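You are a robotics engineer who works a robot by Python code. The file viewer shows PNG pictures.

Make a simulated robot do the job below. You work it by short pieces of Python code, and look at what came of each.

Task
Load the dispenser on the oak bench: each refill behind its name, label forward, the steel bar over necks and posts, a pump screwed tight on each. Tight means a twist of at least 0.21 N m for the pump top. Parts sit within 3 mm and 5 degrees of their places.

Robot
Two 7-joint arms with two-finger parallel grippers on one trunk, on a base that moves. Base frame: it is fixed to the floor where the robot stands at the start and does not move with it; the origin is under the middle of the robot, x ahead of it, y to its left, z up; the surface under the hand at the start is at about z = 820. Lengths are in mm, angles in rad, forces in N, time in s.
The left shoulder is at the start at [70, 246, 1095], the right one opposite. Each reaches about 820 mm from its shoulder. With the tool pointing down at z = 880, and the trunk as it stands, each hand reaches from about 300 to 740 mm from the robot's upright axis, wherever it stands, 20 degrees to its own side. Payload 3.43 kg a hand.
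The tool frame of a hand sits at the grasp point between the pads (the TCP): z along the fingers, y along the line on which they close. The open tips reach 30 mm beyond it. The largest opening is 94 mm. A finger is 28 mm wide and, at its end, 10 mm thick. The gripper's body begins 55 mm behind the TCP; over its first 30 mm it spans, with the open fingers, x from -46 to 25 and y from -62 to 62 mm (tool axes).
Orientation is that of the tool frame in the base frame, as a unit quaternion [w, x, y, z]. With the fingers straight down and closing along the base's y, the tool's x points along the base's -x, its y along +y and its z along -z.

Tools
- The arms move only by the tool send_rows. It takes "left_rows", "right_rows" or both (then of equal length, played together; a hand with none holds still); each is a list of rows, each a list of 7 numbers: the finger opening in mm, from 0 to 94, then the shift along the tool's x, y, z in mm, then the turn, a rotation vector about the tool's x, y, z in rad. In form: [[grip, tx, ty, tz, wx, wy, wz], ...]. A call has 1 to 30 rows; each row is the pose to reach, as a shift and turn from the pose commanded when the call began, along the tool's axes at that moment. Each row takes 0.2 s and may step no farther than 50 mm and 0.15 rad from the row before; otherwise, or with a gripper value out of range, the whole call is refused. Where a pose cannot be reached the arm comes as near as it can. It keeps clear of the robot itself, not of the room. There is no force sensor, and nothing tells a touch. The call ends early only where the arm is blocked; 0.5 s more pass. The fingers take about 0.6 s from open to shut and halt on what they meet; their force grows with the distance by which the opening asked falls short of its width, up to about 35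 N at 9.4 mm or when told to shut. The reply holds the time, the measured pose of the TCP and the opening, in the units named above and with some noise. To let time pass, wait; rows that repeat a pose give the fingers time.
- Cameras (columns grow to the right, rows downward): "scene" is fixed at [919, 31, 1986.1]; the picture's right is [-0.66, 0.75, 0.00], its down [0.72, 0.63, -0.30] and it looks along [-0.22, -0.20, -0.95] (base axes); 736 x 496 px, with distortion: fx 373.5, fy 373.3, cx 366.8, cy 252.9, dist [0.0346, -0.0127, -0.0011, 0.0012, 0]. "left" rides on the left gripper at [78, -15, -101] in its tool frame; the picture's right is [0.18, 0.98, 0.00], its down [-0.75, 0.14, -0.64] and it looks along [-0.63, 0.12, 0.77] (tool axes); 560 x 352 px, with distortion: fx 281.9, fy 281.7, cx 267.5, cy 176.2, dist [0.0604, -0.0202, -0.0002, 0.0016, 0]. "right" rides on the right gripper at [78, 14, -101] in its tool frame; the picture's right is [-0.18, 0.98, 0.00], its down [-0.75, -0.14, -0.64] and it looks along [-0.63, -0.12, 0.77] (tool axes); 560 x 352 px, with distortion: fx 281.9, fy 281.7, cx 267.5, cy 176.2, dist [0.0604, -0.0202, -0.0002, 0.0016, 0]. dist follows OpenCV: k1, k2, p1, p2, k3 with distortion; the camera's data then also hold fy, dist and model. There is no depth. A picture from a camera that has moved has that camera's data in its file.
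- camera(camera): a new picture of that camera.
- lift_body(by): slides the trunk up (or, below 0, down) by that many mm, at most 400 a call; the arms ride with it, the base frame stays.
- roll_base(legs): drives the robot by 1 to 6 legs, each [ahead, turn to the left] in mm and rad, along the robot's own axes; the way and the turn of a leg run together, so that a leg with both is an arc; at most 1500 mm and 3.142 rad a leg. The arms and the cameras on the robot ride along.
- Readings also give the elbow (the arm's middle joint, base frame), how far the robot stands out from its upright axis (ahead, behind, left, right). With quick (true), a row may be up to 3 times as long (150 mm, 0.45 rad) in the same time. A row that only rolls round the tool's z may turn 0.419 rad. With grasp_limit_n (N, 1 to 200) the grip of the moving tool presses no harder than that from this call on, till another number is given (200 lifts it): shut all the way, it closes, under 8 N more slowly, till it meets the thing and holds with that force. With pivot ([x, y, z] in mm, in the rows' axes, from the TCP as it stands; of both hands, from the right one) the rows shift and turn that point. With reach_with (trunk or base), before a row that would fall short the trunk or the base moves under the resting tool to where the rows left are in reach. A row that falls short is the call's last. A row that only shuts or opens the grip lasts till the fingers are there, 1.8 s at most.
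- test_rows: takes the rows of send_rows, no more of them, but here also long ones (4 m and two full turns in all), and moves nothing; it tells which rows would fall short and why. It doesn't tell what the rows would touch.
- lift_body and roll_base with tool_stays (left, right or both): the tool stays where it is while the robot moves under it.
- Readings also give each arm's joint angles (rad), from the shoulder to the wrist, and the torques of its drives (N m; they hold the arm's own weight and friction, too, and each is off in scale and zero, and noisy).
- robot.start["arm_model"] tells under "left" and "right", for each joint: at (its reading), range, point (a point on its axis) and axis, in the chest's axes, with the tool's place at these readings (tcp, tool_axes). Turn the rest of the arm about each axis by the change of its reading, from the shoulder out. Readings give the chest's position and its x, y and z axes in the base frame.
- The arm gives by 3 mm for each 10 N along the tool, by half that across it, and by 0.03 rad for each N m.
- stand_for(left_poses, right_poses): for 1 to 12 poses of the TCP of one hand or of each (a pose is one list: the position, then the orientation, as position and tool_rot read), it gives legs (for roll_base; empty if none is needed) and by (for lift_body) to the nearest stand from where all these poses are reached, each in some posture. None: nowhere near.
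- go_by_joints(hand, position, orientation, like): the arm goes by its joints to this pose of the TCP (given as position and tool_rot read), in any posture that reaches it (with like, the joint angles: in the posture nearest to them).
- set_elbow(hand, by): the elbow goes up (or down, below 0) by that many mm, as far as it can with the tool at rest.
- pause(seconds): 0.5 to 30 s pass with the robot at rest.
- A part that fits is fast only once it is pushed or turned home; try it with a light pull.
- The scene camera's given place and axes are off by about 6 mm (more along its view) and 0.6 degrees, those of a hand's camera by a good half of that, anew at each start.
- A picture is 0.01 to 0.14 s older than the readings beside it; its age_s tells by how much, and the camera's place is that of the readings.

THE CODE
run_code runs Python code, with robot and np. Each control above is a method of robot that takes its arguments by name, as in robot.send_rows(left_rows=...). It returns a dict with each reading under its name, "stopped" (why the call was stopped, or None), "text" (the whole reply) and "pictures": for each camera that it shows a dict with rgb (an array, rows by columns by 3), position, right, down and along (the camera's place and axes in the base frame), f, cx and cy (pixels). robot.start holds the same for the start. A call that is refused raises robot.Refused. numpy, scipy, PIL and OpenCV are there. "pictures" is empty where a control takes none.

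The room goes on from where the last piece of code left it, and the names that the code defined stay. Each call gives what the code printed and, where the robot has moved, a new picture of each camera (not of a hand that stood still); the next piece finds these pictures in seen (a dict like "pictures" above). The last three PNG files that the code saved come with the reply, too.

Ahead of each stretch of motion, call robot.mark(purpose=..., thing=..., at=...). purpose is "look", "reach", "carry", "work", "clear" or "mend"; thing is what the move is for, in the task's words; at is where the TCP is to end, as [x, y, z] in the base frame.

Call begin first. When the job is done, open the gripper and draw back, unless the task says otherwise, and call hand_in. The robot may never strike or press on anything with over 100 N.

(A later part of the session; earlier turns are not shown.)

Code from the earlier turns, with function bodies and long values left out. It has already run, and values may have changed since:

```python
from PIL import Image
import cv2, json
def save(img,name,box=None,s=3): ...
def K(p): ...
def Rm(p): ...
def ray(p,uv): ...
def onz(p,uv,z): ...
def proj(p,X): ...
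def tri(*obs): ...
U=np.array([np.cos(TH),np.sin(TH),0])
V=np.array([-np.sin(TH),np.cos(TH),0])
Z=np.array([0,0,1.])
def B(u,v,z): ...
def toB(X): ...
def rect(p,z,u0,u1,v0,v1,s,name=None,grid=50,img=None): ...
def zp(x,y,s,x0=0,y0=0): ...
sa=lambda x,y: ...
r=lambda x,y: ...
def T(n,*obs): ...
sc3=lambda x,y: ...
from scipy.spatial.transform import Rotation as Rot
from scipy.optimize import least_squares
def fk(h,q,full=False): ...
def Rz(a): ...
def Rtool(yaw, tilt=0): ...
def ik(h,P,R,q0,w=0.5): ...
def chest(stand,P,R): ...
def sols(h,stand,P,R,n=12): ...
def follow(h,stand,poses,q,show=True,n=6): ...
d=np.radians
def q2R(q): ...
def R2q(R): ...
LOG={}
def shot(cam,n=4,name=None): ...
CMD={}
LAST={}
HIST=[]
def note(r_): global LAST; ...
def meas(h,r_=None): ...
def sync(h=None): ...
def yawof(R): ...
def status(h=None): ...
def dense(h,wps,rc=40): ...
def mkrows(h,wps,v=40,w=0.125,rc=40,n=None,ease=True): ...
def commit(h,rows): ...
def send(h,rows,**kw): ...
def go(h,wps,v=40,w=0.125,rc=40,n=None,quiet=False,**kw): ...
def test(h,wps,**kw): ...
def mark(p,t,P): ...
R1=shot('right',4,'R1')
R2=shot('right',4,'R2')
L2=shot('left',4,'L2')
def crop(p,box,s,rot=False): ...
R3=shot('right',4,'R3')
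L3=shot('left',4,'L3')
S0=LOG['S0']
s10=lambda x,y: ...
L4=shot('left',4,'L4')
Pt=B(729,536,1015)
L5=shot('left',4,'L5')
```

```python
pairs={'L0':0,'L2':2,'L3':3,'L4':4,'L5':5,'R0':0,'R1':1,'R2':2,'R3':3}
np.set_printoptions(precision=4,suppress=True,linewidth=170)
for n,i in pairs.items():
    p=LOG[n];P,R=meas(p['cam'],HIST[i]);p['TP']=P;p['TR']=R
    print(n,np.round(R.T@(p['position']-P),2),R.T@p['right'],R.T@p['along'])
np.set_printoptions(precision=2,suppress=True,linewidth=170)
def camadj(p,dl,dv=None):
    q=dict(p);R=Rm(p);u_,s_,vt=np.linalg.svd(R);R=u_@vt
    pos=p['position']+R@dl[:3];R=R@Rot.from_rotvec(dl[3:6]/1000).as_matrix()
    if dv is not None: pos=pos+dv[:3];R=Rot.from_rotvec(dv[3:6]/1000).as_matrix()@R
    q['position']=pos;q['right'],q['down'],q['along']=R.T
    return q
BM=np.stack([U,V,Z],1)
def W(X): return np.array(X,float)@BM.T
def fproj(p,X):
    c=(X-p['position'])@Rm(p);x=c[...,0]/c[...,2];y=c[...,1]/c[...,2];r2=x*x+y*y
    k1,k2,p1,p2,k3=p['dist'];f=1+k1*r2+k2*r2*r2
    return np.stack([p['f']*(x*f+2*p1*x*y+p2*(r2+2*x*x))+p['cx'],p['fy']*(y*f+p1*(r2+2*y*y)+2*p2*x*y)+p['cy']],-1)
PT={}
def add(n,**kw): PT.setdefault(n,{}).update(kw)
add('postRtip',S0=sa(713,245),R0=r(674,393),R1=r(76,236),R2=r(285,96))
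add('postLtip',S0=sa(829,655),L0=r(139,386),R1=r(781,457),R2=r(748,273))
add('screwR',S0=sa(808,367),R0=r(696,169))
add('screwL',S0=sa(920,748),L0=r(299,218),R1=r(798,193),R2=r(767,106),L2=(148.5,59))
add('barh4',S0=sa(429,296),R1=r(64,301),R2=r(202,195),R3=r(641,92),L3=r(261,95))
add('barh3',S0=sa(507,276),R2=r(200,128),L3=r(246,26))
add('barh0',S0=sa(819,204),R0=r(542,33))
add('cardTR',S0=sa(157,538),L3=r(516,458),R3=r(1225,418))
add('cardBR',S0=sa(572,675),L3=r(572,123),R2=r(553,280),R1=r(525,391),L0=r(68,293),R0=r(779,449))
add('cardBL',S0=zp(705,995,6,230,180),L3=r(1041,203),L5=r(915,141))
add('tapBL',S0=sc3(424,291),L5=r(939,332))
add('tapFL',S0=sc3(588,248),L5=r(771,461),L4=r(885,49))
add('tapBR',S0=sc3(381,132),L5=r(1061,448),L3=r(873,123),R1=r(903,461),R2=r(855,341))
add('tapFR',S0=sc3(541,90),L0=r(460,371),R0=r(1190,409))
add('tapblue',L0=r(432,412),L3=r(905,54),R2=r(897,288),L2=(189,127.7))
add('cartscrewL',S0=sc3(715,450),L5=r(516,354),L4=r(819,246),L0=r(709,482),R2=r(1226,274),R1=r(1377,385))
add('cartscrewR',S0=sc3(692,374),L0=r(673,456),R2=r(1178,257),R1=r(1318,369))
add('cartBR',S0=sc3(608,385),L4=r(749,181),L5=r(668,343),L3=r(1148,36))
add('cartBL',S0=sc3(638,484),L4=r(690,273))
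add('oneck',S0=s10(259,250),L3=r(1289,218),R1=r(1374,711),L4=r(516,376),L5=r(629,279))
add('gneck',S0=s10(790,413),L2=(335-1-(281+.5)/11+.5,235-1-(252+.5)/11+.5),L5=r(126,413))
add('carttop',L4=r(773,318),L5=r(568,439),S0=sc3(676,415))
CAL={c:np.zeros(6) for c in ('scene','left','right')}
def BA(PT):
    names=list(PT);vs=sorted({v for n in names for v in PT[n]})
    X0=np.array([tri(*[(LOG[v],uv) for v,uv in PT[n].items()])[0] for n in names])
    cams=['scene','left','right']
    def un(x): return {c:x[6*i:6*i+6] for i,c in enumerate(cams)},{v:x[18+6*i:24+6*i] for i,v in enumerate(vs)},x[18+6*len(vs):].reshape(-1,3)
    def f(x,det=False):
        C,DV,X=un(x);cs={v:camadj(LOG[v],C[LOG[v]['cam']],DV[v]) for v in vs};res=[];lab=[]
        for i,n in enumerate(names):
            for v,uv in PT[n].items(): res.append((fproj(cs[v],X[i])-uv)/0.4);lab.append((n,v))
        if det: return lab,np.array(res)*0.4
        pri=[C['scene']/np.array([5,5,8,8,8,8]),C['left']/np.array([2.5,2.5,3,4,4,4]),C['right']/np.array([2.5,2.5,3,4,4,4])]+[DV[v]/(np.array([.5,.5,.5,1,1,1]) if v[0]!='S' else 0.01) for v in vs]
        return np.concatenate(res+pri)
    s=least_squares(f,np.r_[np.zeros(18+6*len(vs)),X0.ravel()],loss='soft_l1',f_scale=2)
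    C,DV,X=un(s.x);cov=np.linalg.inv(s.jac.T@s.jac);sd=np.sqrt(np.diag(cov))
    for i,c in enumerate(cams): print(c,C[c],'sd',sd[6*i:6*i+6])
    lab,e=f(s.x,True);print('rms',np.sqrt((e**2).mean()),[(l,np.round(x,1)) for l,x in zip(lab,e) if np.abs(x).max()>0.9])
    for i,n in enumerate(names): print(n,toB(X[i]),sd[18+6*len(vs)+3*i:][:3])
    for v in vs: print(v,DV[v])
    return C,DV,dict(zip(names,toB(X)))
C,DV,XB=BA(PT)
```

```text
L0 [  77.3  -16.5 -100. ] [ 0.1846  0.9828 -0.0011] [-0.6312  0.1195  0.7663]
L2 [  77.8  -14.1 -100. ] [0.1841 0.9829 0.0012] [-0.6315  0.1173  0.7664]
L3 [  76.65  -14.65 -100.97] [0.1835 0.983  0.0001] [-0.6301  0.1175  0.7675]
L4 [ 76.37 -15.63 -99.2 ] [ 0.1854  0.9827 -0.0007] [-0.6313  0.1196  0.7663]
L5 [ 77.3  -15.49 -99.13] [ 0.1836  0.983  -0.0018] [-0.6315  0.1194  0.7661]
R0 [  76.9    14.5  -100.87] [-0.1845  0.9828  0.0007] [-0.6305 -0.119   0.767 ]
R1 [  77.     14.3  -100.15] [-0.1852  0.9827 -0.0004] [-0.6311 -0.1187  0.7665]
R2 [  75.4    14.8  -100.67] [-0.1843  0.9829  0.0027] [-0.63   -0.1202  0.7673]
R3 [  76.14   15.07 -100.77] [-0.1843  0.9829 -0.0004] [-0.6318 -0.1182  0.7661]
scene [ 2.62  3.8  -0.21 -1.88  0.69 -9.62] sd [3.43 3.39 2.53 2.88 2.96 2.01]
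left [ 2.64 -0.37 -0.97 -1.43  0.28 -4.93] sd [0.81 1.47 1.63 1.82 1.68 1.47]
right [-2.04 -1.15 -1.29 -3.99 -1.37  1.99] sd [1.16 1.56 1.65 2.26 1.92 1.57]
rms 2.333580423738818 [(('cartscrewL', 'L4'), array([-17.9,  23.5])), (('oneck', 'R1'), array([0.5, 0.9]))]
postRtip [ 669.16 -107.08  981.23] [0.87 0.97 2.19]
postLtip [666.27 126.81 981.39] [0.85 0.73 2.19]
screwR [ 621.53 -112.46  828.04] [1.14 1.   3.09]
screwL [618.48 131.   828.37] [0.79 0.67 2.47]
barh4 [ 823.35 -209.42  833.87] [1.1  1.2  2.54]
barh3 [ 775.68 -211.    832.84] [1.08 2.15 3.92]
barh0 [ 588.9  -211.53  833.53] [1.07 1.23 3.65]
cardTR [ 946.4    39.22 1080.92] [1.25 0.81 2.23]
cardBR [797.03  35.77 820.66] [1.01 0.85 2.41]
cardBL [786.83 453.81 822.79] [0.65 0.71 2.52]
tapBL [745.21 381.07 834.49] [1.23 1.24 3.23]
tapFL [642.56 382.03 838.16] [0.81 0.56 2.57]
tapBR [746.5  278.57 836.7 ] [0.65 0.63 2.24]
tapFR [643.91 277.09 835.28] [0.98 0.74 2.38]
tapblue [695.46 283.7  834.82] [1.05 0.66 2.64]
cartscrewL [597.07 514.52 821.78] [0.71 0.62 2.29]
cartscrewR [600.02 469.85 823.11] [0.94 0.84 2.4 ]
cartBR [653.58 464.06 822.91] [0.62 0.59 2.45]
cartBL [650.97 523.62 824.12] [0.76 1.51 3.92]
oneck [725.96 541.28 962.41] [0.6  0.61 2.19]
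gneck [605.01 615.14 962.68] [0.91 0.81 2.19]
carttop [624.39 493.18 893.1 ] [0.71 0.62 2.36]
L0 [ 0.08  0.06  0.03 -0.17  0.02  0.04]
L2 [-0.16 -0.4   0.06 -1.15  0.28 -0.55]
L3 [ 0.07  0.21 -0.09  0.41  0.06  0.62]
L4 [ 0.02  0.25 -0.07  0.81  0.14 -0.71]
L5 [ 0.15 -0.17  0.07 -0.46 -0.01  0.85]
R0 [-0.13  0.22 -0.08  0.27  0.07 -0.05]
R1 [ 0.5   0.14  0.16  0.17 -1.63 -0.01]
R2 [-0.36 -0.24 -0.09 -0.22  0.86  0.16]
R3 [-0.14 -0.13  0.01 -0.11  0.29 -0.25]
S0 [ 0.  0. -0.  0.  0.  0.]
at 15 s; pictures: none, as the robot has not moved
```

```python
PT['cartscrewR']['L4']=PT['cartscrewL'].pop('L4')
MOUNT={}
for c in ('left','right'):
    ns=[n for n in pairs if LOG[n]['cam']==c]
    MOUNT[c]=(np.mean([LOG[n]['TR'].T@(LOG[n]['position']-LOG[n]['TP']) for n in ns],0),Rot.from_matrix([LOG[n]['TR'].T@Rm(LOG[n]) for n in ns]).mean().as_matrix())
def fuse(p):
    """average the camera's place with the one that follows from the TCP reading"""
    if 'fused' in p: return p
    m,Rmm=MOUNT[p['cam']]
    Rc=Rot.from_matrix([Rm(p),Rm(p),p['TR']@Rmm]).mean().as_matrix();TR=Rc@Rmm.T
    pos=0.5*(p['position']+p['TP']+TR@m)
    p['position']=pos;p['right'],p['down'],p['along']=Rc.T;p['TR']=TR;p['TP']=pos-TR@m;p['fused']=1
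    return p
for n in pairs: fuse(LOG[n])
def snap(cam,name,n=4):
    p=shot(cam,n,name)
    if cam!='scene':
        p['TP'],p['TR']=meas(cam);p['G']=LAST[cam+'_grip_width'];fuse(p)
    return p
C,DV,XB=BA(PT);CAL.update(C)
def cal(n): return camadj(LOG[n],CAL[LOG[n]['cam']],DV.get(n))
def seg(a,b,n=12,t0=0.0,t1=1.0): return np.array(a,float)+np.linspace(t0,t1,n)[:,None]*(np.array(b,float)-np.array(a,float))
def circ(c,r_,n=32,a0=0,a1=360):
    a=np.radians(np.linspace(a0,a1,n));return np.array(c,float)+r_*np.stack([np.cos(a),np.sin(a),0*a],1)
def sq(u,v,z,w,yaw,w2=None):
    w2=w2 or w
    return np.array([u,v,z])+np.array([[w,w2,0],[-w,w2,0],[-w,-w2,0],[w,-w2,0]])/2@Rz(d(yaw)).T
def boxc(u,v,z0,z1,w,yaw):
    a=sq(u,v,z0,w,yaw);b=sq(u,v,z1,w,yaw)
    return [seg(a[i],a[(i+1)%4]) for i in range(4)]+[seg(b[i],b[(i+1)%4]) for i in range(4)]+[seg(a[i],b[i]) for i in range(4)]
def overlay(p,curves,box=None,s=4,col=(0,255,255),pts=None,gain=1.0):
    if box is None:
        uv=np.concatenate([fproj(p,W(c)) for c in curves]);H,Wd=p['rgb'].shape[:2]
        box=(int(max(uv[:,0].min()-12,0)),int(max(uv[:,1].min()-12,0)),int(min(uv[:,0].max()+12,Wd)),int(min(uv[:,1].max()+12,H)))
    im=np.array(crop(p,box,s));
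    if gain!=1: im=(255*(im/255.)**(1/gain)).astype('u1')
    ov=im.copy()
    tr=lambda uv:(((uv-np.array(box[:2])+0.5)*s-0.5)*16).round().astype(np.int32)
    for c in curves: cv2.polylines(ov,[tr(fproj(p,W(c)))],False,col,1,cv2.LINE_AA,4)
    if pts is not None:
        for x in tr(np.array(pts)): cv2.circle(ov,tuple(map(int,x)),24,(255,255,0),-1,cv2.LINE_AA,4)
    return Image.fromarray(cv2.addWeighted(im,0.3,ov,0.7,0))
def montage(ims,name,cols=None):
    cols=cols or len(ims);rows=[ims[i:i+cols] for i in range(0,len(ims),cols)]
    M=Image.new('RGB',(max(sum(i.width+4 for i in r_) for r_ in rows),sum(max(i.height for i in r_)+4 for r_ in rows)));y=0
    for r_ in rows:
        x=0
        for i in r_: M.paste(i,(x,y));x+=i.width+4
        y+=max(i.height for i in r_)+4
    M.save(name)
o=XB['oneck']
cur=boxc(o[0],o[1],820,941,43,31)+[circ(o,9),circ(o,11)]
montage([overlay(cal('L4'),cur,s=8),overlay(cal('L5'),cur,s=6)],'a.png')
```

```text
scene [ 2.51  3.21 -0.25 -2.4   1.04 -9.44] sd [3.42 3.35 2.51 2.83 2.94 1.99]
left [ 2.81 -0.44 -1.1  -0.79  0.19 -4.83] sd [0.78 1.46 1.63 1.72 1.63 1.45]
right [-2.02 -1.2  -1.29 -3.42 -1.28  3.  ] sd [1.14 1.55 1.64 2.15 1.89 1.54]
rms 0.2347945314047701 []
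postRtip [ 668.77 -106.93  981.25] [0.87 0.97 2.2 ]
postLtip [666.12 126.99 981.34] [0.84 0.72 2.19]
screwR [ 621.17 -112.18  828.15] [1.13 1.   3.09]
screwL [618.15 131.2  828.49] [0.78 0.66 2.47]
barh4 [ 822.87 -209.42  833.54] [1.09 1.18 2.54]
barh3 [ 775.4  -211.16  832.08] [1.07 2.13 3.9 ]
barh0 [ 588.51 -211.13  833.68] [1.07 1.22 3.65]
cardTR [ 946.2    39.04 1080.58] [1.25 0.8  2.23]
cardBR [796.62  35.83 820.67] [1.   0.84 2.4 ]
cardBL [786.93 453.86 821.99] [0.64 0.7  2.52]
tapBL [745.22 381.   833.76] [1.22 1.23 3.23]
tapFL [641.71 380.92 835.93] [0.8  0.54 2.56]
tapBR [746.47 278.75 836.35] [0.64 0.62 2.23]
tapFR [643.78 277.29 835.25] [0.97 0.73 2.37]
tapblue [695.22 283.75 834.85] [1.04 0.65 2.63]
cartscrewL [597.49 515.74 822.  ] [0.66 0.62 2.27]
cartscrewR [599.93 470.32 823.25] [0.63 0.65 2.29]
cartBR [653.14 463.68 821.45] [0.62 0.61 2.45]
cartBL [650.2  523.59 821.26] [0.75 1.46 3.83]
oneck [725.76 541.25 961.82] [0.59 0.58 2.17]
gneck [604.87 615.45 962.62] [0.89 0.8  2.19]
carttop [623.48 492.84 891.49] [0.7  0.61 2.35]
L0 [ 0.14  0.01  0.19 -0.16 -0.37 -0.11]
L2 [-0.1  -0.3   0.11 -0.88  0.07 -0.38]
L3 [ 0.12  0.16 -0.14  0.2  -0.03  0.42]
L4 [-0.18  0.1  -0.05  0.27  0.48 -0.16]
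L5 [ 0.16  0.01 -0.1  -0.14 -0.31  0.44]
R0 [-0.2   0.28 -0.12  0.33  0.22  0.07]
R1 [ 0.36  0.15  0.14  0.39 -1.31 -0.23]
R2 [-0.17 -0.34 -0.   -0.45  0.55  0.15]
R3 [-0.12 -0.11 -0.02 -0.13  0.26 -0.18]
S0 [ 0.  0. -0.  0.  0.  0.]
at 15 s; pictures: a.png
```

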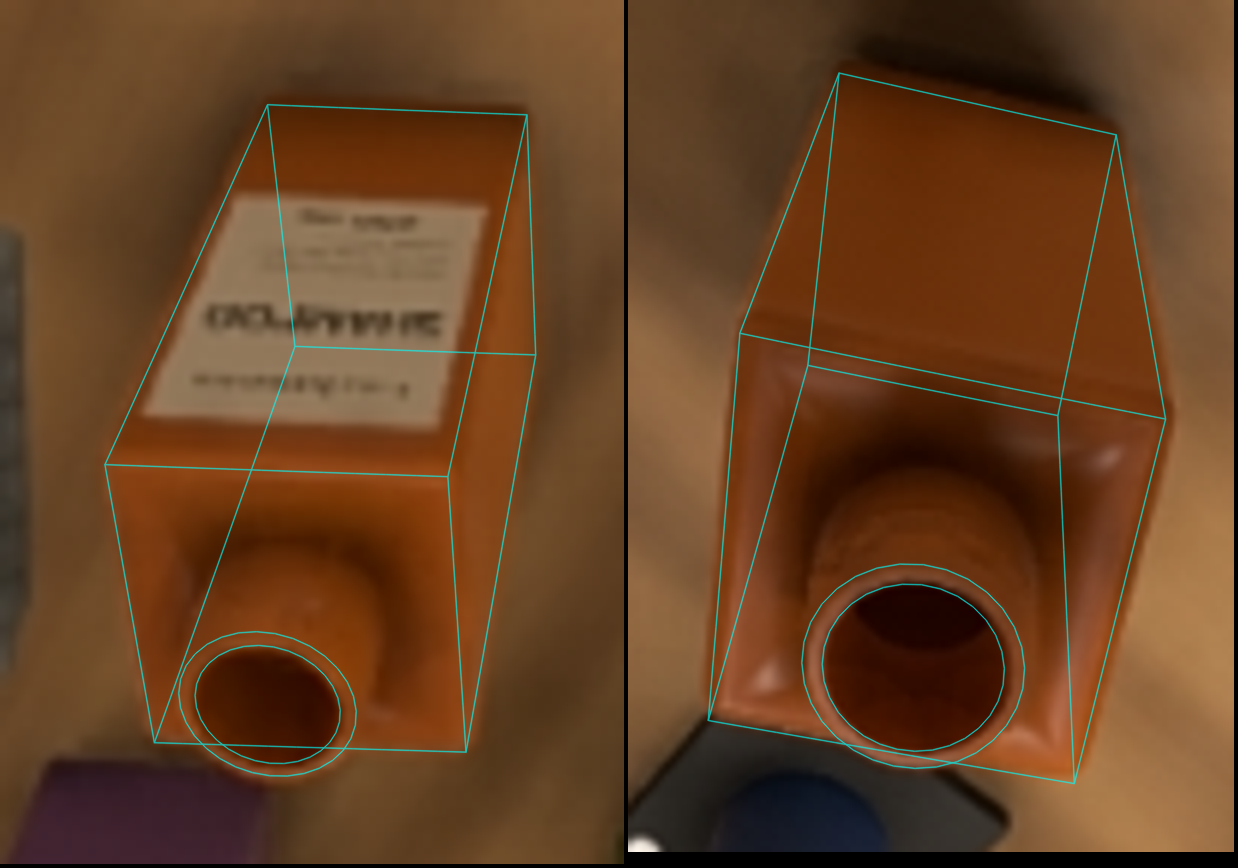

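```python
def trim(p,k=0.6):
    h=p['cam'];P,R=CMD[h]
    CMD[h]=(P+k*(p['TP']-P),Rot.from_rotvec(k*Rot.from_matrix(p['TR']@R.T).as_rotvec()).as_matrix()@R)
trim(L5,0.8)
def grip(h,g,n=1,**kw):
    return send(h,[[g,0,0,0,0,0,0]]*n,**kw)
def go_grip(h,wps,g,v=30,rc=15,quiet=False,**kw):
    rows=mkrows(h,wps,v=v,rc=rc);rows.append([g]+rows[-1][1:]);r_=send(h,rows,**kw)
    if not quiet: status(h)
    return r_
Pg=B(725.8,541,935)
mark('reach','SHAMPOO refill',Pg)
go_grip('left',[(B(725.8,541,985),Rtool(d(211)),70),(Pg,None,64)],0)
L6=snap('left','L6')
save(L6['rgb'],'a.png',None,2.5)
```

```text
left t 17.9 uvz [725.33 539.86 934.4 ] yaw -148.9 zax [-0.04 -0.16] dP [-0.47 -1.14 -0.6 ] dR(deg) [-0.16  0.04  0.1 ] grip 50.2
   q [1.944, 1.293, 0.792, 1.689, 1.25, 1.353, 0.501] tau [12.38, -4.96, 8.0, -1.63, 0.13, 0.06, -0.05] elbow [ 427.  618. 1259.]
at 18 s; pictures: scene, left, a.png
```

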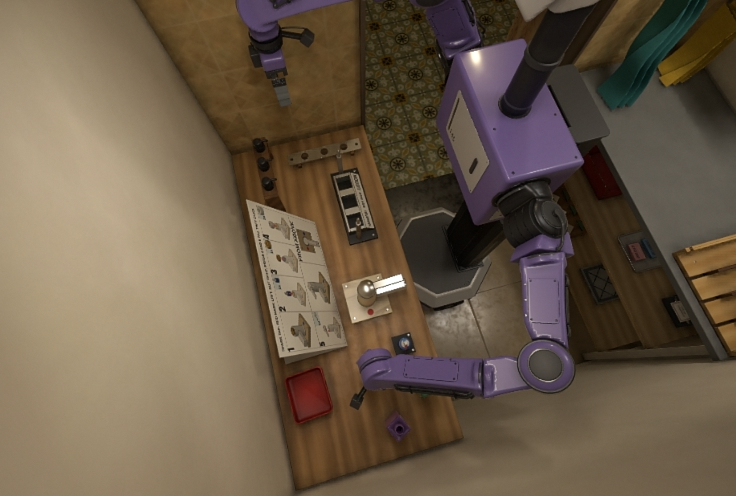

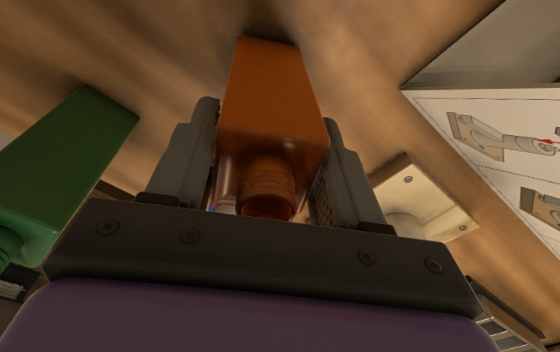

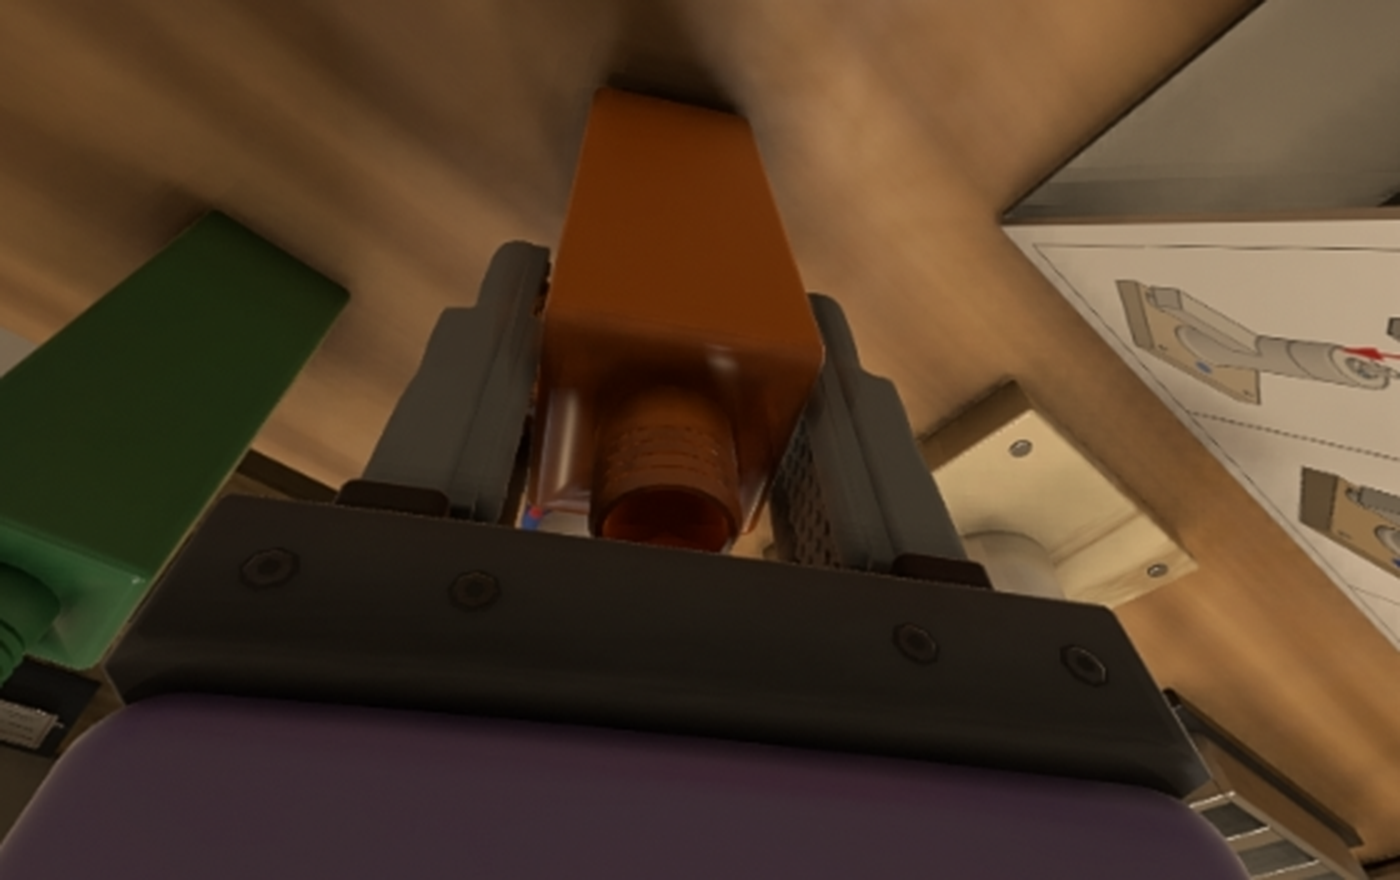

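```python
print(LAST['text'])
L6b=snap('left','L6b')
cur=boxc(725.8,541,820,940,44,31)+[circ((725.8,541,962),9),circ((725.8,541,962),11)]
montage([overlay(cal('L6'),cur,(170,20,370,240),s=3.5,gain=1.5),overlay(cal('L6b'),cur,(170,20,370,240),s=3.5,gain=1.5)],'a.png')
print(np.abs(L6['rgb'].astype(int)-L6b['rgb']).mean())
```

```text
time_s: 17.9
left_position: [902.5, 55.2, 934.4]
left_tool_rot: [0.001, 1.0, -0.018, -0.001]
left_grip_width: 50.2
left_joint angles: [1.944, 1.293, 0.792, 1.689, 1.25, 1.353, 0.501]
left_joint torques: [12.38, -4.96, 8.0, -1.63, 0.13, 0.06, -0.05]
left_elbow: [696.0, 283.9, 1259.3]
right_position: [555.2, -580.7, 1233.3]
right_tool_rot: [0.0, 0.285, 0.959, -0.001]
right_grip_width: 94.1
right_joint angles: [2.742, -0.22, -0.297, 1.552, 0.766, -1.51, 0.141]
right_joint torques: [12.66, 0.57, -2.86, -6.02, -0.15, -0.01, 0.03]
right_elbow: [337.4, -333.5, 1495.1]
left joints allow a turn about the tool's z of: [3.491, -2.443]
trunk travel left (down, up): [-824.0, 16.0]
robot x, y, heading: [270.5, -59.9, -0.576]
stands out: [569.0, 272.0, 587.0, 341.0]
chest position: [270.2, -61.8, 1243.5]
chest axes: [[0.8381, -0.5455, -0.0003], [0.5455, 0.8381, -0.0003], [0.0004, 0.0001, 1.0]]
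1.5222453327922079
at 18 s; pictures: a.png
```

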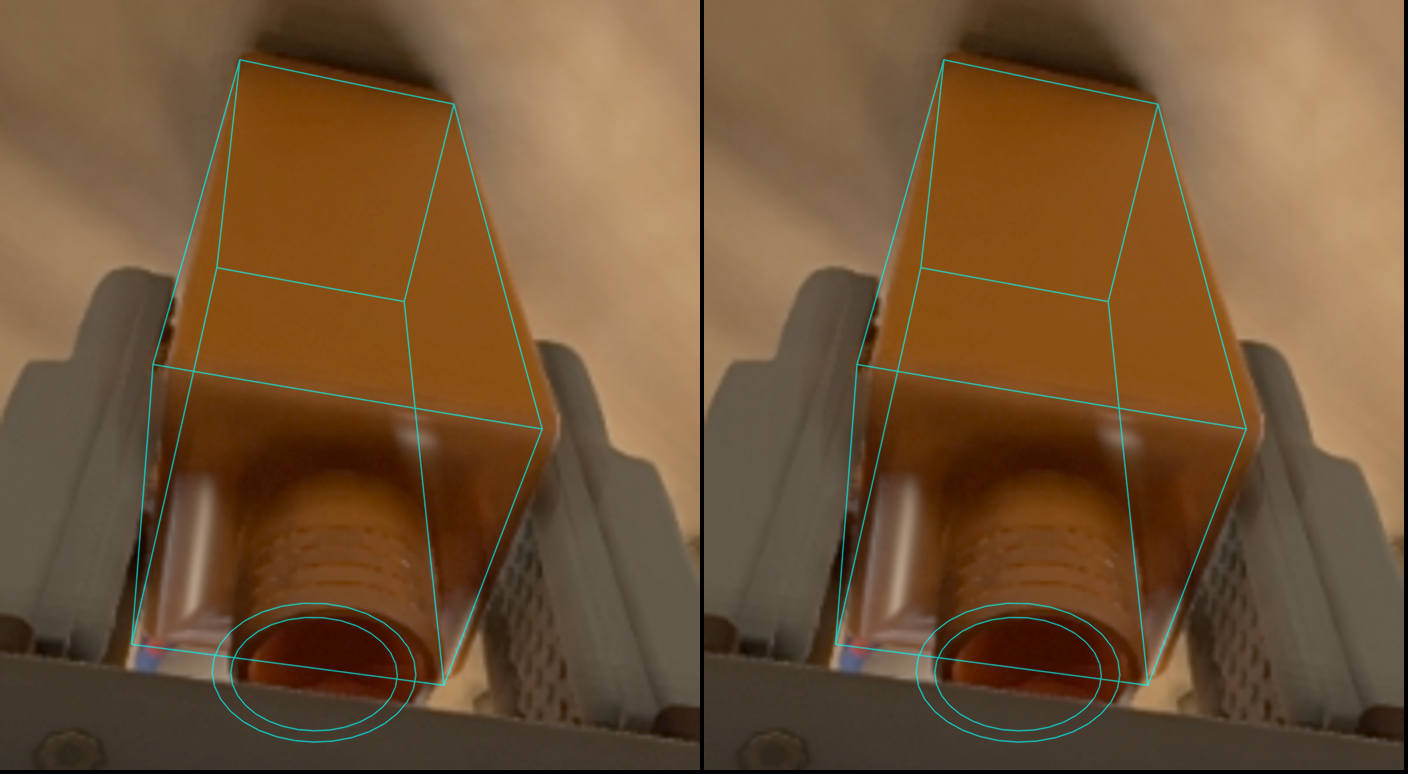

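```python
note(robot.pause(seconds=0.5));status('left')
L6c=snap('left','L6c')
montage([overlay(cal('L6c'),cur,(170,20,370,240),s=3.5,gain=1.5),overlay(cal('L6c'),[circ((0,0,0),1)],(190,85,250,215),s=6,gain=1.6)],'a.png')
for n in ('cardBL','tapBL','tapBR'): print(n,(fproj(cal('L6c'),W(XB[n]))+0.5)*2.5-0.5)
```

```text
left t 18.4 uvz [725.3  539.36 934.4 ] yaw -148.9 zax [-0.04 -0.16] dP [-0.5  -1.64 -0.6 ] dR(deg) [-0.16  0.04  0.1 ] grip 50.2
   q [1.944, 1.293, 0.792, 1.691, 1.25, 1.353, 0.503] tau [11.81, -4.8, 8.2, -2.01, 0.16, 0.04, -0.1] elbow [ 428.  616. 1265.]
cardBL [1000.13  225.02]
tapBL [1017.73  445.51]
tapBR [1156.6   570.59]
at 18 s; pictures: scene, a.png
```

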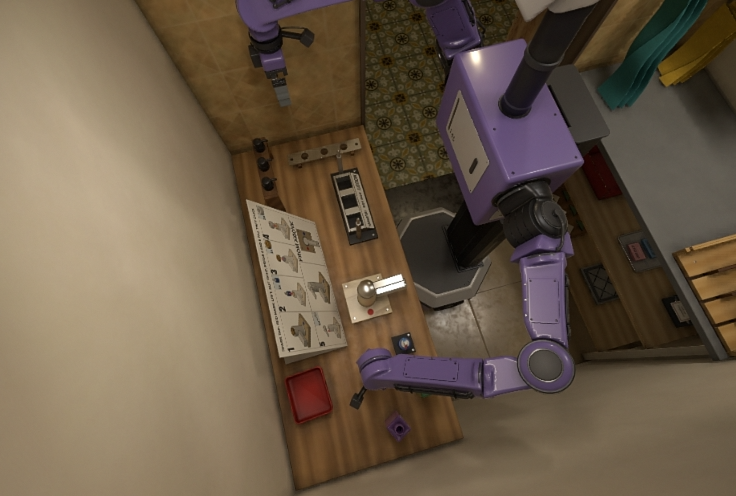

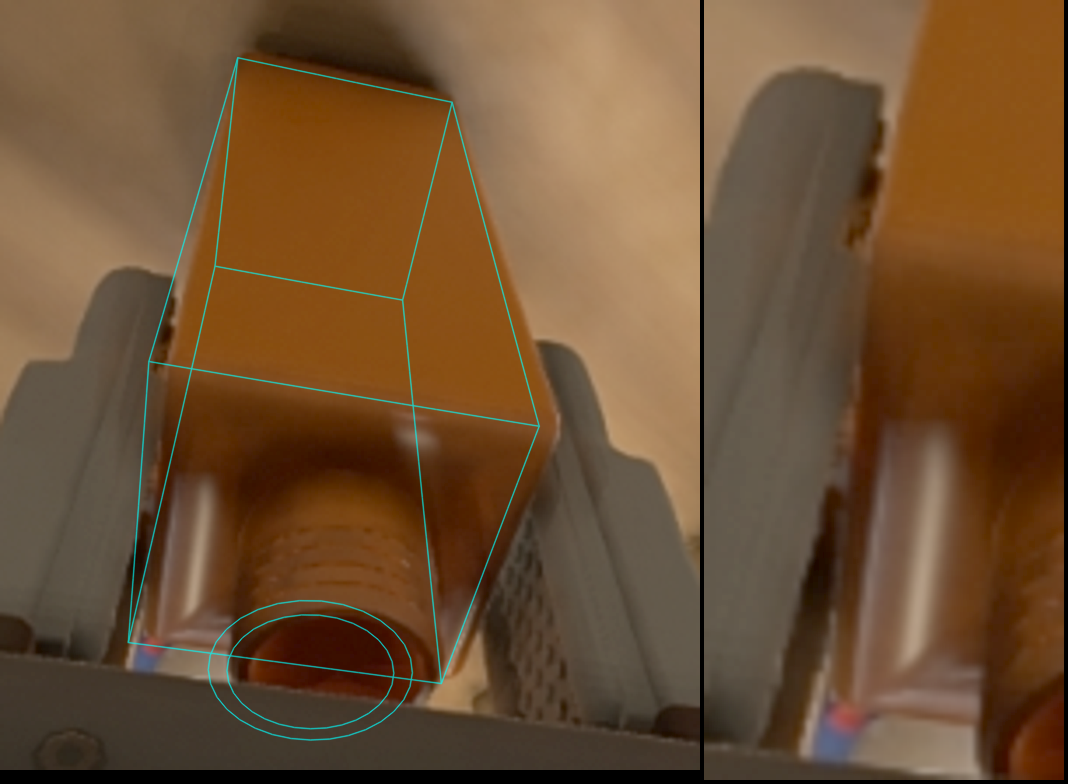

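```python
def toolcam(n):
    p=cal(n) if isinstance(n,str) else n
    q=dict(p);R=p['TR'];q['position']=R.T@(p['position']-p['TP'])
    for k in('right','down','along'): q[k]=R.T@p[k]
    return q
def toolpt(q,uv,ax,val):
    dd=ray(q,uv);return q['position']+dd*(val-q['position'][ax])/dd[ax]
q=toolcam(camadj(L6c,CAL['left']));print(q['position'])
for n,uv in dict(L94=r(439,228),R94=r(897,309),L94far=r(440,338),R94far=r(850,407),L76=r(484,237),R76=r(855,303),R76far=r(815,398),L50=r(549,248)).items(): print(n,toolpt(q,uv,2,30))
for n,uv in dict(botL=r(595,92),botR=r(748,119)).items(): print(n,toolpt(q,uv,2,114.4))
for n,uv in dict(topL=r(541,325),topR=r(823,350)).items(): print(n,toolpt(q,uv,2,-3.5))
for n,uv in dict(neckL=r(588,522),neckR=r(742,527)).items(): print(n,toolpt(q,uv,2,-27.5))
montage([overlay(cal('L0'),[circ((0,0,0),1)],(110,80,190,215),s=6,gain=1.6),overlay(cal('L0'),[circ((0,0,0),1)],(330,110,440,245),s=6,gain=1.6)],'a.png')
```

```text
[  78.62  -12.71 -100.42]
L94 [ 15.   -45.79  30.  ]
R94 [15.11 47.01 30.  ]
L94far [ -9.92 -46.16  30.  ]
R94far [-10.87  46.5   30.  ]
L76 [ 14.87 -37.36  30.  ]
R76 [14.86 38.05 30.  ]
R76far [-9.91 37.8  30.  ]
L50 [ 15.07 -24.89  30.  ]
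botL [ 22.24 -23.66 114.4 ]
botR [ 23.47  20.   114.4 ]
topL [ 18.31 -22.01  -3.5 ]
topR [22.26 23.01 -3.5 ]
neckL [  0.7  -10.37 -27.5 ]
neckR [  4.04  12.46 -27.5 ]
at 18 s; pictures: a.png
```

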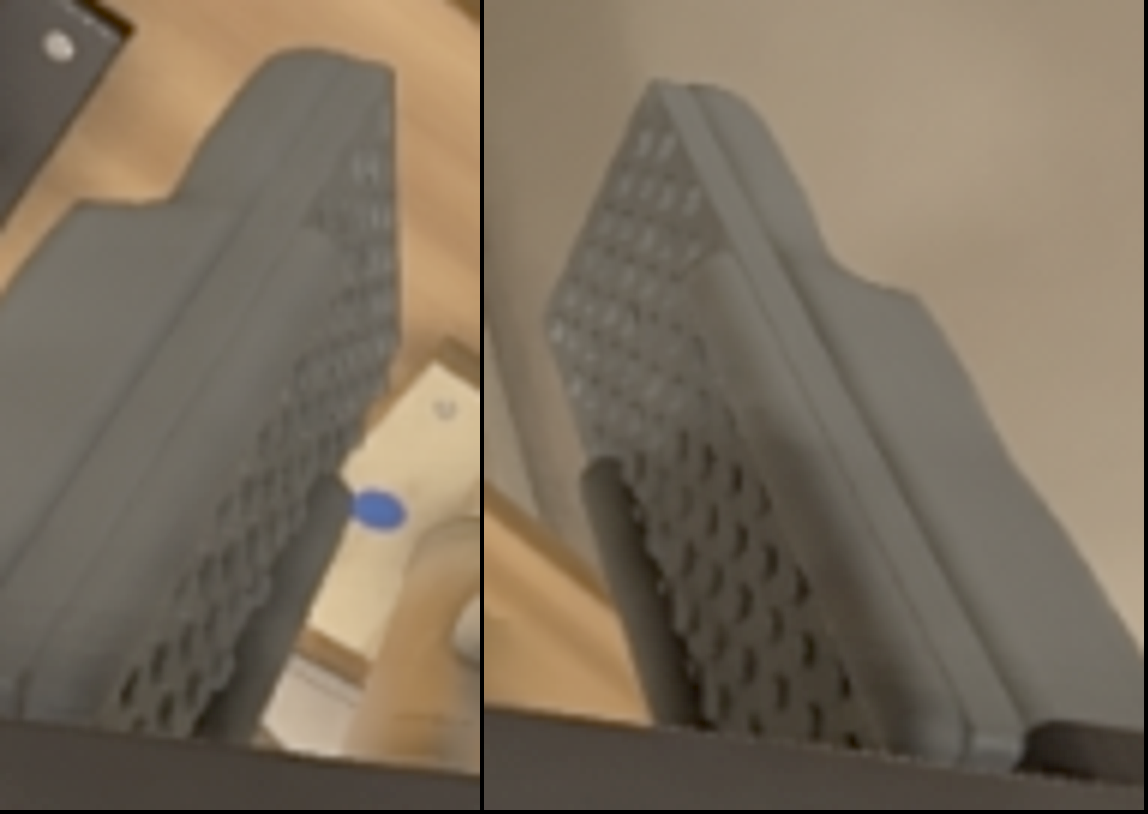

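```python
from scipy.ndimage import map_coordinates, gaussian_filter
def fimg(p,sig=0.5):
    key='_f%.1f'%sig
    if key not in p: p[key]=np.stack([gaussian_filter(p['rgb'][...,k].astype(float),sig) for k in range(3)],-1)
    return p[key]
def findedge(p,uv,nrm,R_=3,pol=0,wts=None):
    """strongest step along the normal; pol +1: brighter along +normal, -1 darker, 0 any colour change"""
    im=fimg(p);t=np.arange(-R_-1,R_+1.01,0.25);P=uv[:,None,:]+t[None,:,None]*nrm[:,None,:]
    tg=np.stack([-nrm[:,1],nrm[:,0]],1)[:,None,:]
    pr_=np.mean([np.stack([map_coordinates(im[...,k],[(P+s*tg)[...,1],(P+s*tg)[...,0]],order=1,mode='nearest') for k in range(3)],-1) for s in(-.7,0,.7)],0)
    g=pr_[:,8:]-pr_[:,:-8];tt=t[4:-4]
    if wts is not None: g=(g@np.array(wts,float))[...,None]
    m=np.linalg.norm(g,axis=-1) if pol==0 else np.maximum(pol*g.mean(-1),0)
    m=m*(1-0.15*(tt/R_)**2)
    i=np.argmax(m,1);ok=(i>0)&(i<len(tt)-1);off=np.zeros(len(uv));st_=m[np.arange(len(uv)),i]
    for k in range(len(uv)):
        lo=hi=i[k];th=0.75*st_[k]
        while lo>0 and m[k,lo-1]>th: lo-=1
        while hi<len(tt)-1 and m[k,hi+1]>th: hi+=1
        w_=m[k,lo:hi+1]-th;off[k]=(w_*tt[lo:hi+1]).sum()/max(w_.sum(),1e-9)
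    H,Wd=im.shape[:2];ok&=(uv[:,0]>2)&(uv[:,1]>2)&(uv[:,0]<Wd-3)&(uv[:,1]<H-3)
    return off,st_,ok
def edgeobs(p,c,R_=3,pol=0,ref=None,wts=None,mins=8,world=True):
    """ref: a 3D point on the side that the normal points away from"""
    Wf=W if world else (lambda x:np.array(x,float))
    uv=fproj(p,Wf(c));tg=np.gradient(uv,axis=0);tg/=np.linalg.norm(tg,axis=1)[:,None];nrm=np.stack([tg[:,1],-tg[:,0]],1)
    if ref is not None:
        s=np.sign(((uv-fproj(p,Wf(ref)))*nrm).sum(1));nrm=nrm*s[:,None]
    off,st_,ok=findedge(p,uv,nrm,R_,pol,wts)
    return uv+off[:,None]*nrm,nrm,ok&(st_>mins)
def efit(model,x0,prior=None,Rs=(4,2.5,1.5),show=True,world=True):
    """model(x) -> list of (camera dict, curve, opts)"""
    x=np.array(x0,float);Wf=W if world else (lambda x:np.array(x,float))
    for R_ in Rs:
        obs=[edgeobs(p,c,R_,world=world,**o) for p,c,o in model(x)]
        def f(y):
            res=[(((fproj(p,Wf(c))-t)*n).sum(1))[ok]/0.4 for (p,c,o),(t,n,ok) in zip(model(y),obs)]
            if prior is not None: res.append((y-np.array(x0))/np.array(prior))
            return np.concatenate(res)
        s=least_squares(f,x,loss='cauchy',f_scale=1.5);x=s.x
    if show: print('fit',x,'n',len(s.fun),'med px %.2f'%(0.4*np.median(np.abs(s.fun))))
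    return x,obs
def pockets(x):
    u,v,z,yaw,pitch,wu,wv=x[:7];out=[]
    for k in (1,0,-1):
        c=np.array([u,v,z])+Rz(d(yaw))@np.array([0,k*pitch,0]);a=sq(c[0],c[1],z,wu,yaw,wv)
        out.append((c,[seg(a[i],a[(i+1)%4],8,0.15,0.85) for i in range(4)]))
    return out
vis={'R0':(1,2),'R1':(0,1,2),'R2':(0,1,2),'L0':(0,1),'L2':(0,1,2),'S0':(1,2)}
cs={n:cal(n) for n in vis}
def mdl(x):
    pk=pockets(x)
    return [(cs[n],e,dict(pol=1,ref=pk[k][0])) for n in vis for k in vis[n] for e in pk[k][1]]
xp,obs=efit(mdl,[667.3,10,862,0.5,70,46,46])
cur=[e for c,es in pockets(xp) for e in es]
montage([overlay(cs[n],cur,s=s_) for n,s_ in (('R1',4),('R2',4),('L0',4),('L2',5),('R0',4),('S0',6))],'a.png',2)
print(toB(tri((cal('L4'),r(1320,107)),(cal('L2'),(220,153)),(cal('R1'),r(1385,505)))[0]))
print(toB(tri((cal('L3'),r(1030,122)),(cal('S0'),sc3(482,150)))[0]))
```

```text
fit [667.38   9.66 861.22   0.66  69.8   46.69  47.48] n 457 med px 0.13
[594.04 329.12 997.96]
[696.5  332.14 970.94]
at 18 s; pictures: a.png
```

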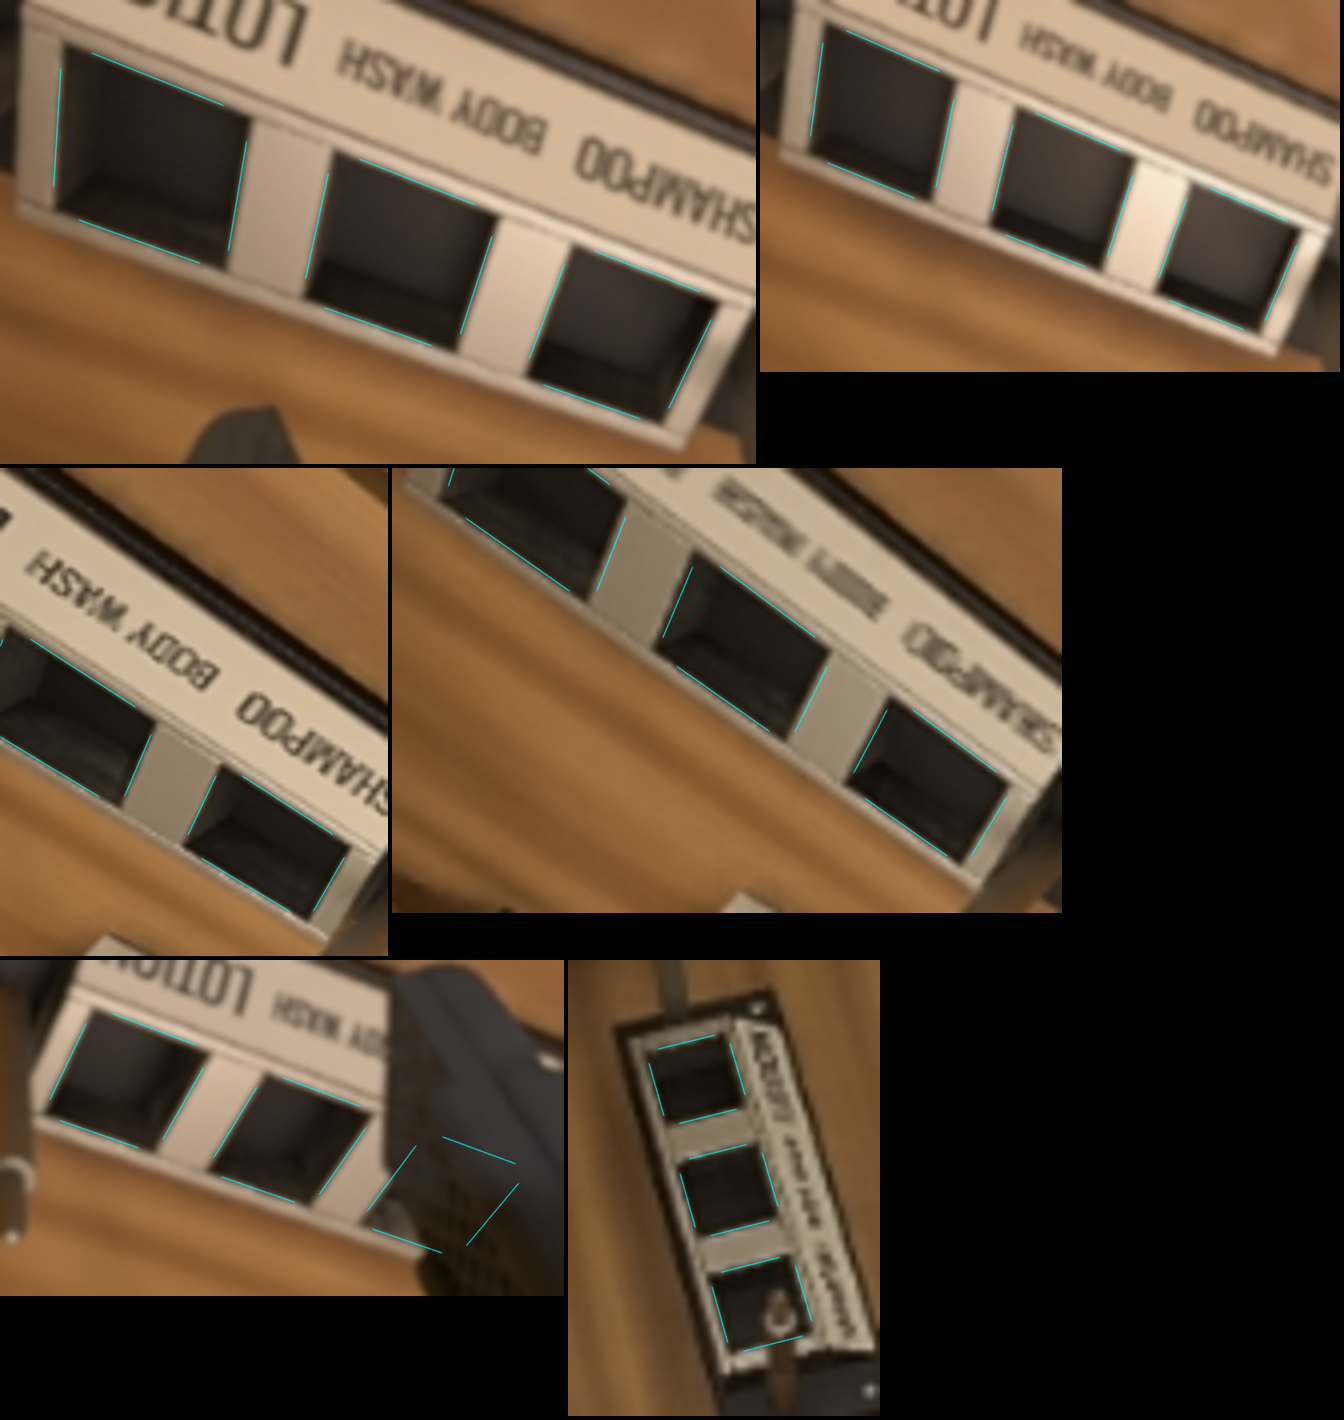

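```python
trim(L6c,0.5)
PK={n:c for n,(c,e) in zip(('SHAMPOO','BODY WASH','LOTION'),pockets(xp))};YD=0.66
c=PK['SHAMPOO'];Pt=B(c[0],c[1],995)
wps=[(B(725.8,541,1145),Rtool(d(205))),(B(c[0],c[1],1150),Rtool(d(90+YD))),(Pt,None)]
test('left',wps,rc=[100,60])
mark('carry','SHAMPOO refill',Pt)
go('left',wps,rc=[100,60],v=38)
L7=snap('left','L7')
save(L7['rgb'],'a.png',None,2.5)
```

```text
25 rows: every row is in reach
left t 24.9 uvz [664.15  78.45 993.7 ] yaw 90.6 zax [-0.3   0.16] dP [-2.42 -1.   -1.3 ] dR(deg) [ 0.16  0.3  -0.01] grip 0.0
   q [1.833, 0.241, 1.157, 1.815, 1.354, 1.398, -0.476] tau [13.76, 1.19, 7.14, -2.92, 0.1, -0.05, -0.03] elbow [ 612.  386. 1304.]
at 25 s; pictures: scene, left, a.png
```

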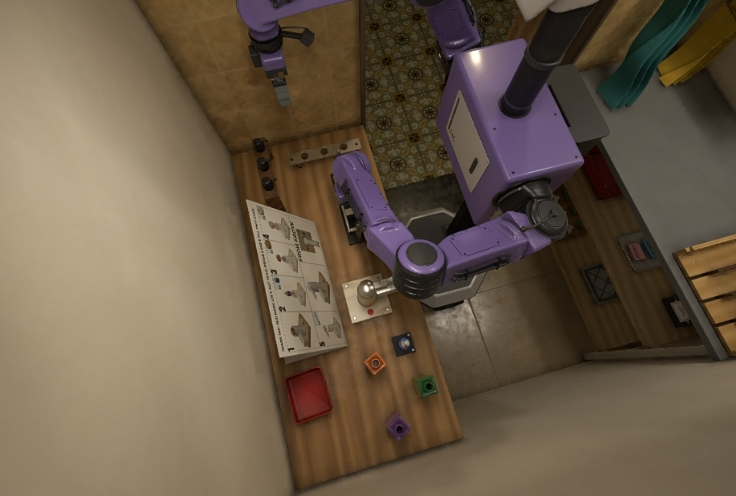

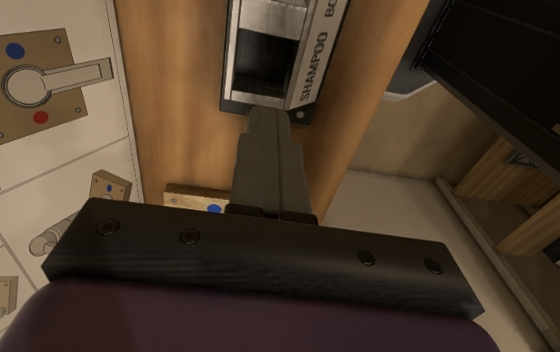

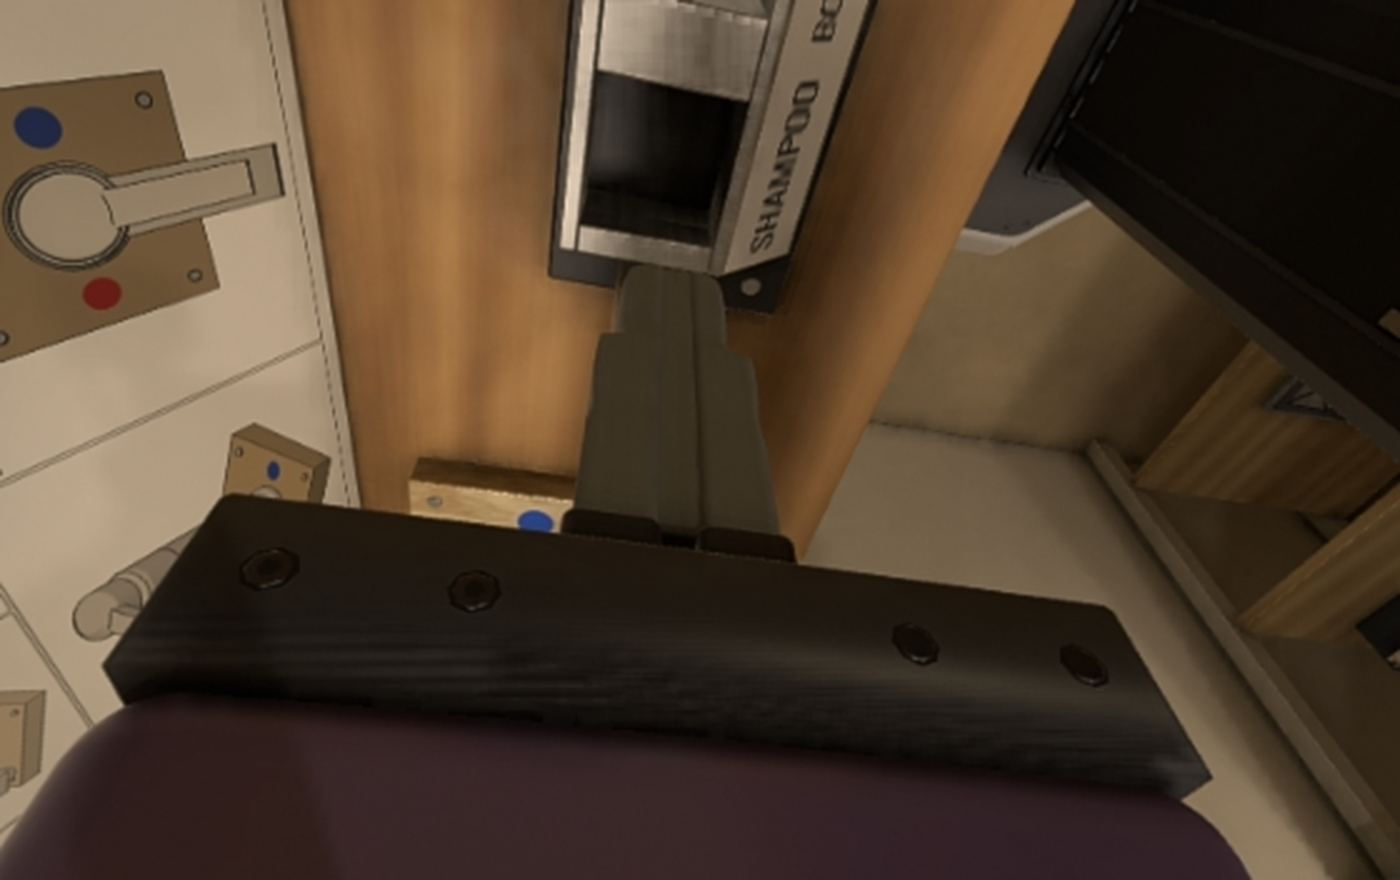

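```python
S1=snap('scene','S1',6)
montage([crop(S0,(350,340,410,400),10),crop(S1,(350,340,410,400),10)],'a.png')
q=toolcam(camadj(L6c,CAL['left']))
zl=lambda x,y:zp(x,y,6,110,80);zr=lambda x,y:zp(x-484,y,6,330,110)
for n,uv in dict(Lfar_tip=zl(352,495),Lfar_root=zl(335,472),Rfar_tip=zr(583,470),Rfar_root=zr(622,457)).items(): print(n,[toolpt(q,uv,0,x) for x in(-10,-13)])
for n,uv in dict(Lnear_root=zl(292,222),Lnear_tip=zl(337,243),Rnear_root=zr(733,250),Rnear_tip=zr(700,268)).items(): print(n,[toolpt(q,uv,0,x) for x in(11,15)])
montage([overlay(cal('L7'),[circ((0,0,0),1)],(215,95,330,230),s=7,gain=2),overlay(cal('R2'),[circ((0,0,0),1)],(355,80,450,215),s=7,gain=1.7)],'b.png')
montage([overlay(cal('L4'),[circ((0,0,0),1)],(100,80,190,215),s=7,gain=1.6),overlay(cal('L4'),[circ((0,0,0),1)],(330,110,440,245),s=7,gain=1.6)],'c.png')
```

```text
Lfar_tip [array([-10.  , -43.87,   6.6 ]), array([-13.  , -44.93,  10.22])]
Lfar_root [array([-10.  , -45.85,   9.13]), array([-13.  , -46.98,  12.84])]
Rfar_tip [array([-10.  ,  44.92,   6.97]), array([-13.  ,  46.87,  10.61])]
Rfar_root [array([-10.  ,  49.01,   9.5 ]), array([-13.  ,  51.1 ,  13.22])]
Lnear_root [array([ 11.  , -48.46,  10.94]), array([ 15.  , -46.34,   4.35])]
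Lnear_tip [array([ 11.  , -44.84,   9.15]), array([ 15.  , -42.94,   2.67])]
Rnear_root [array([11.  , 50.32, 11.52]), array([15.  , 46.59,  4.9 ])]
Rnear_tip [array([11.  , 46.62,  8.1 ]), array([15.  , 43.11,  1.68])]
at 25 s; pictures: a.png, b.png, c.png
```

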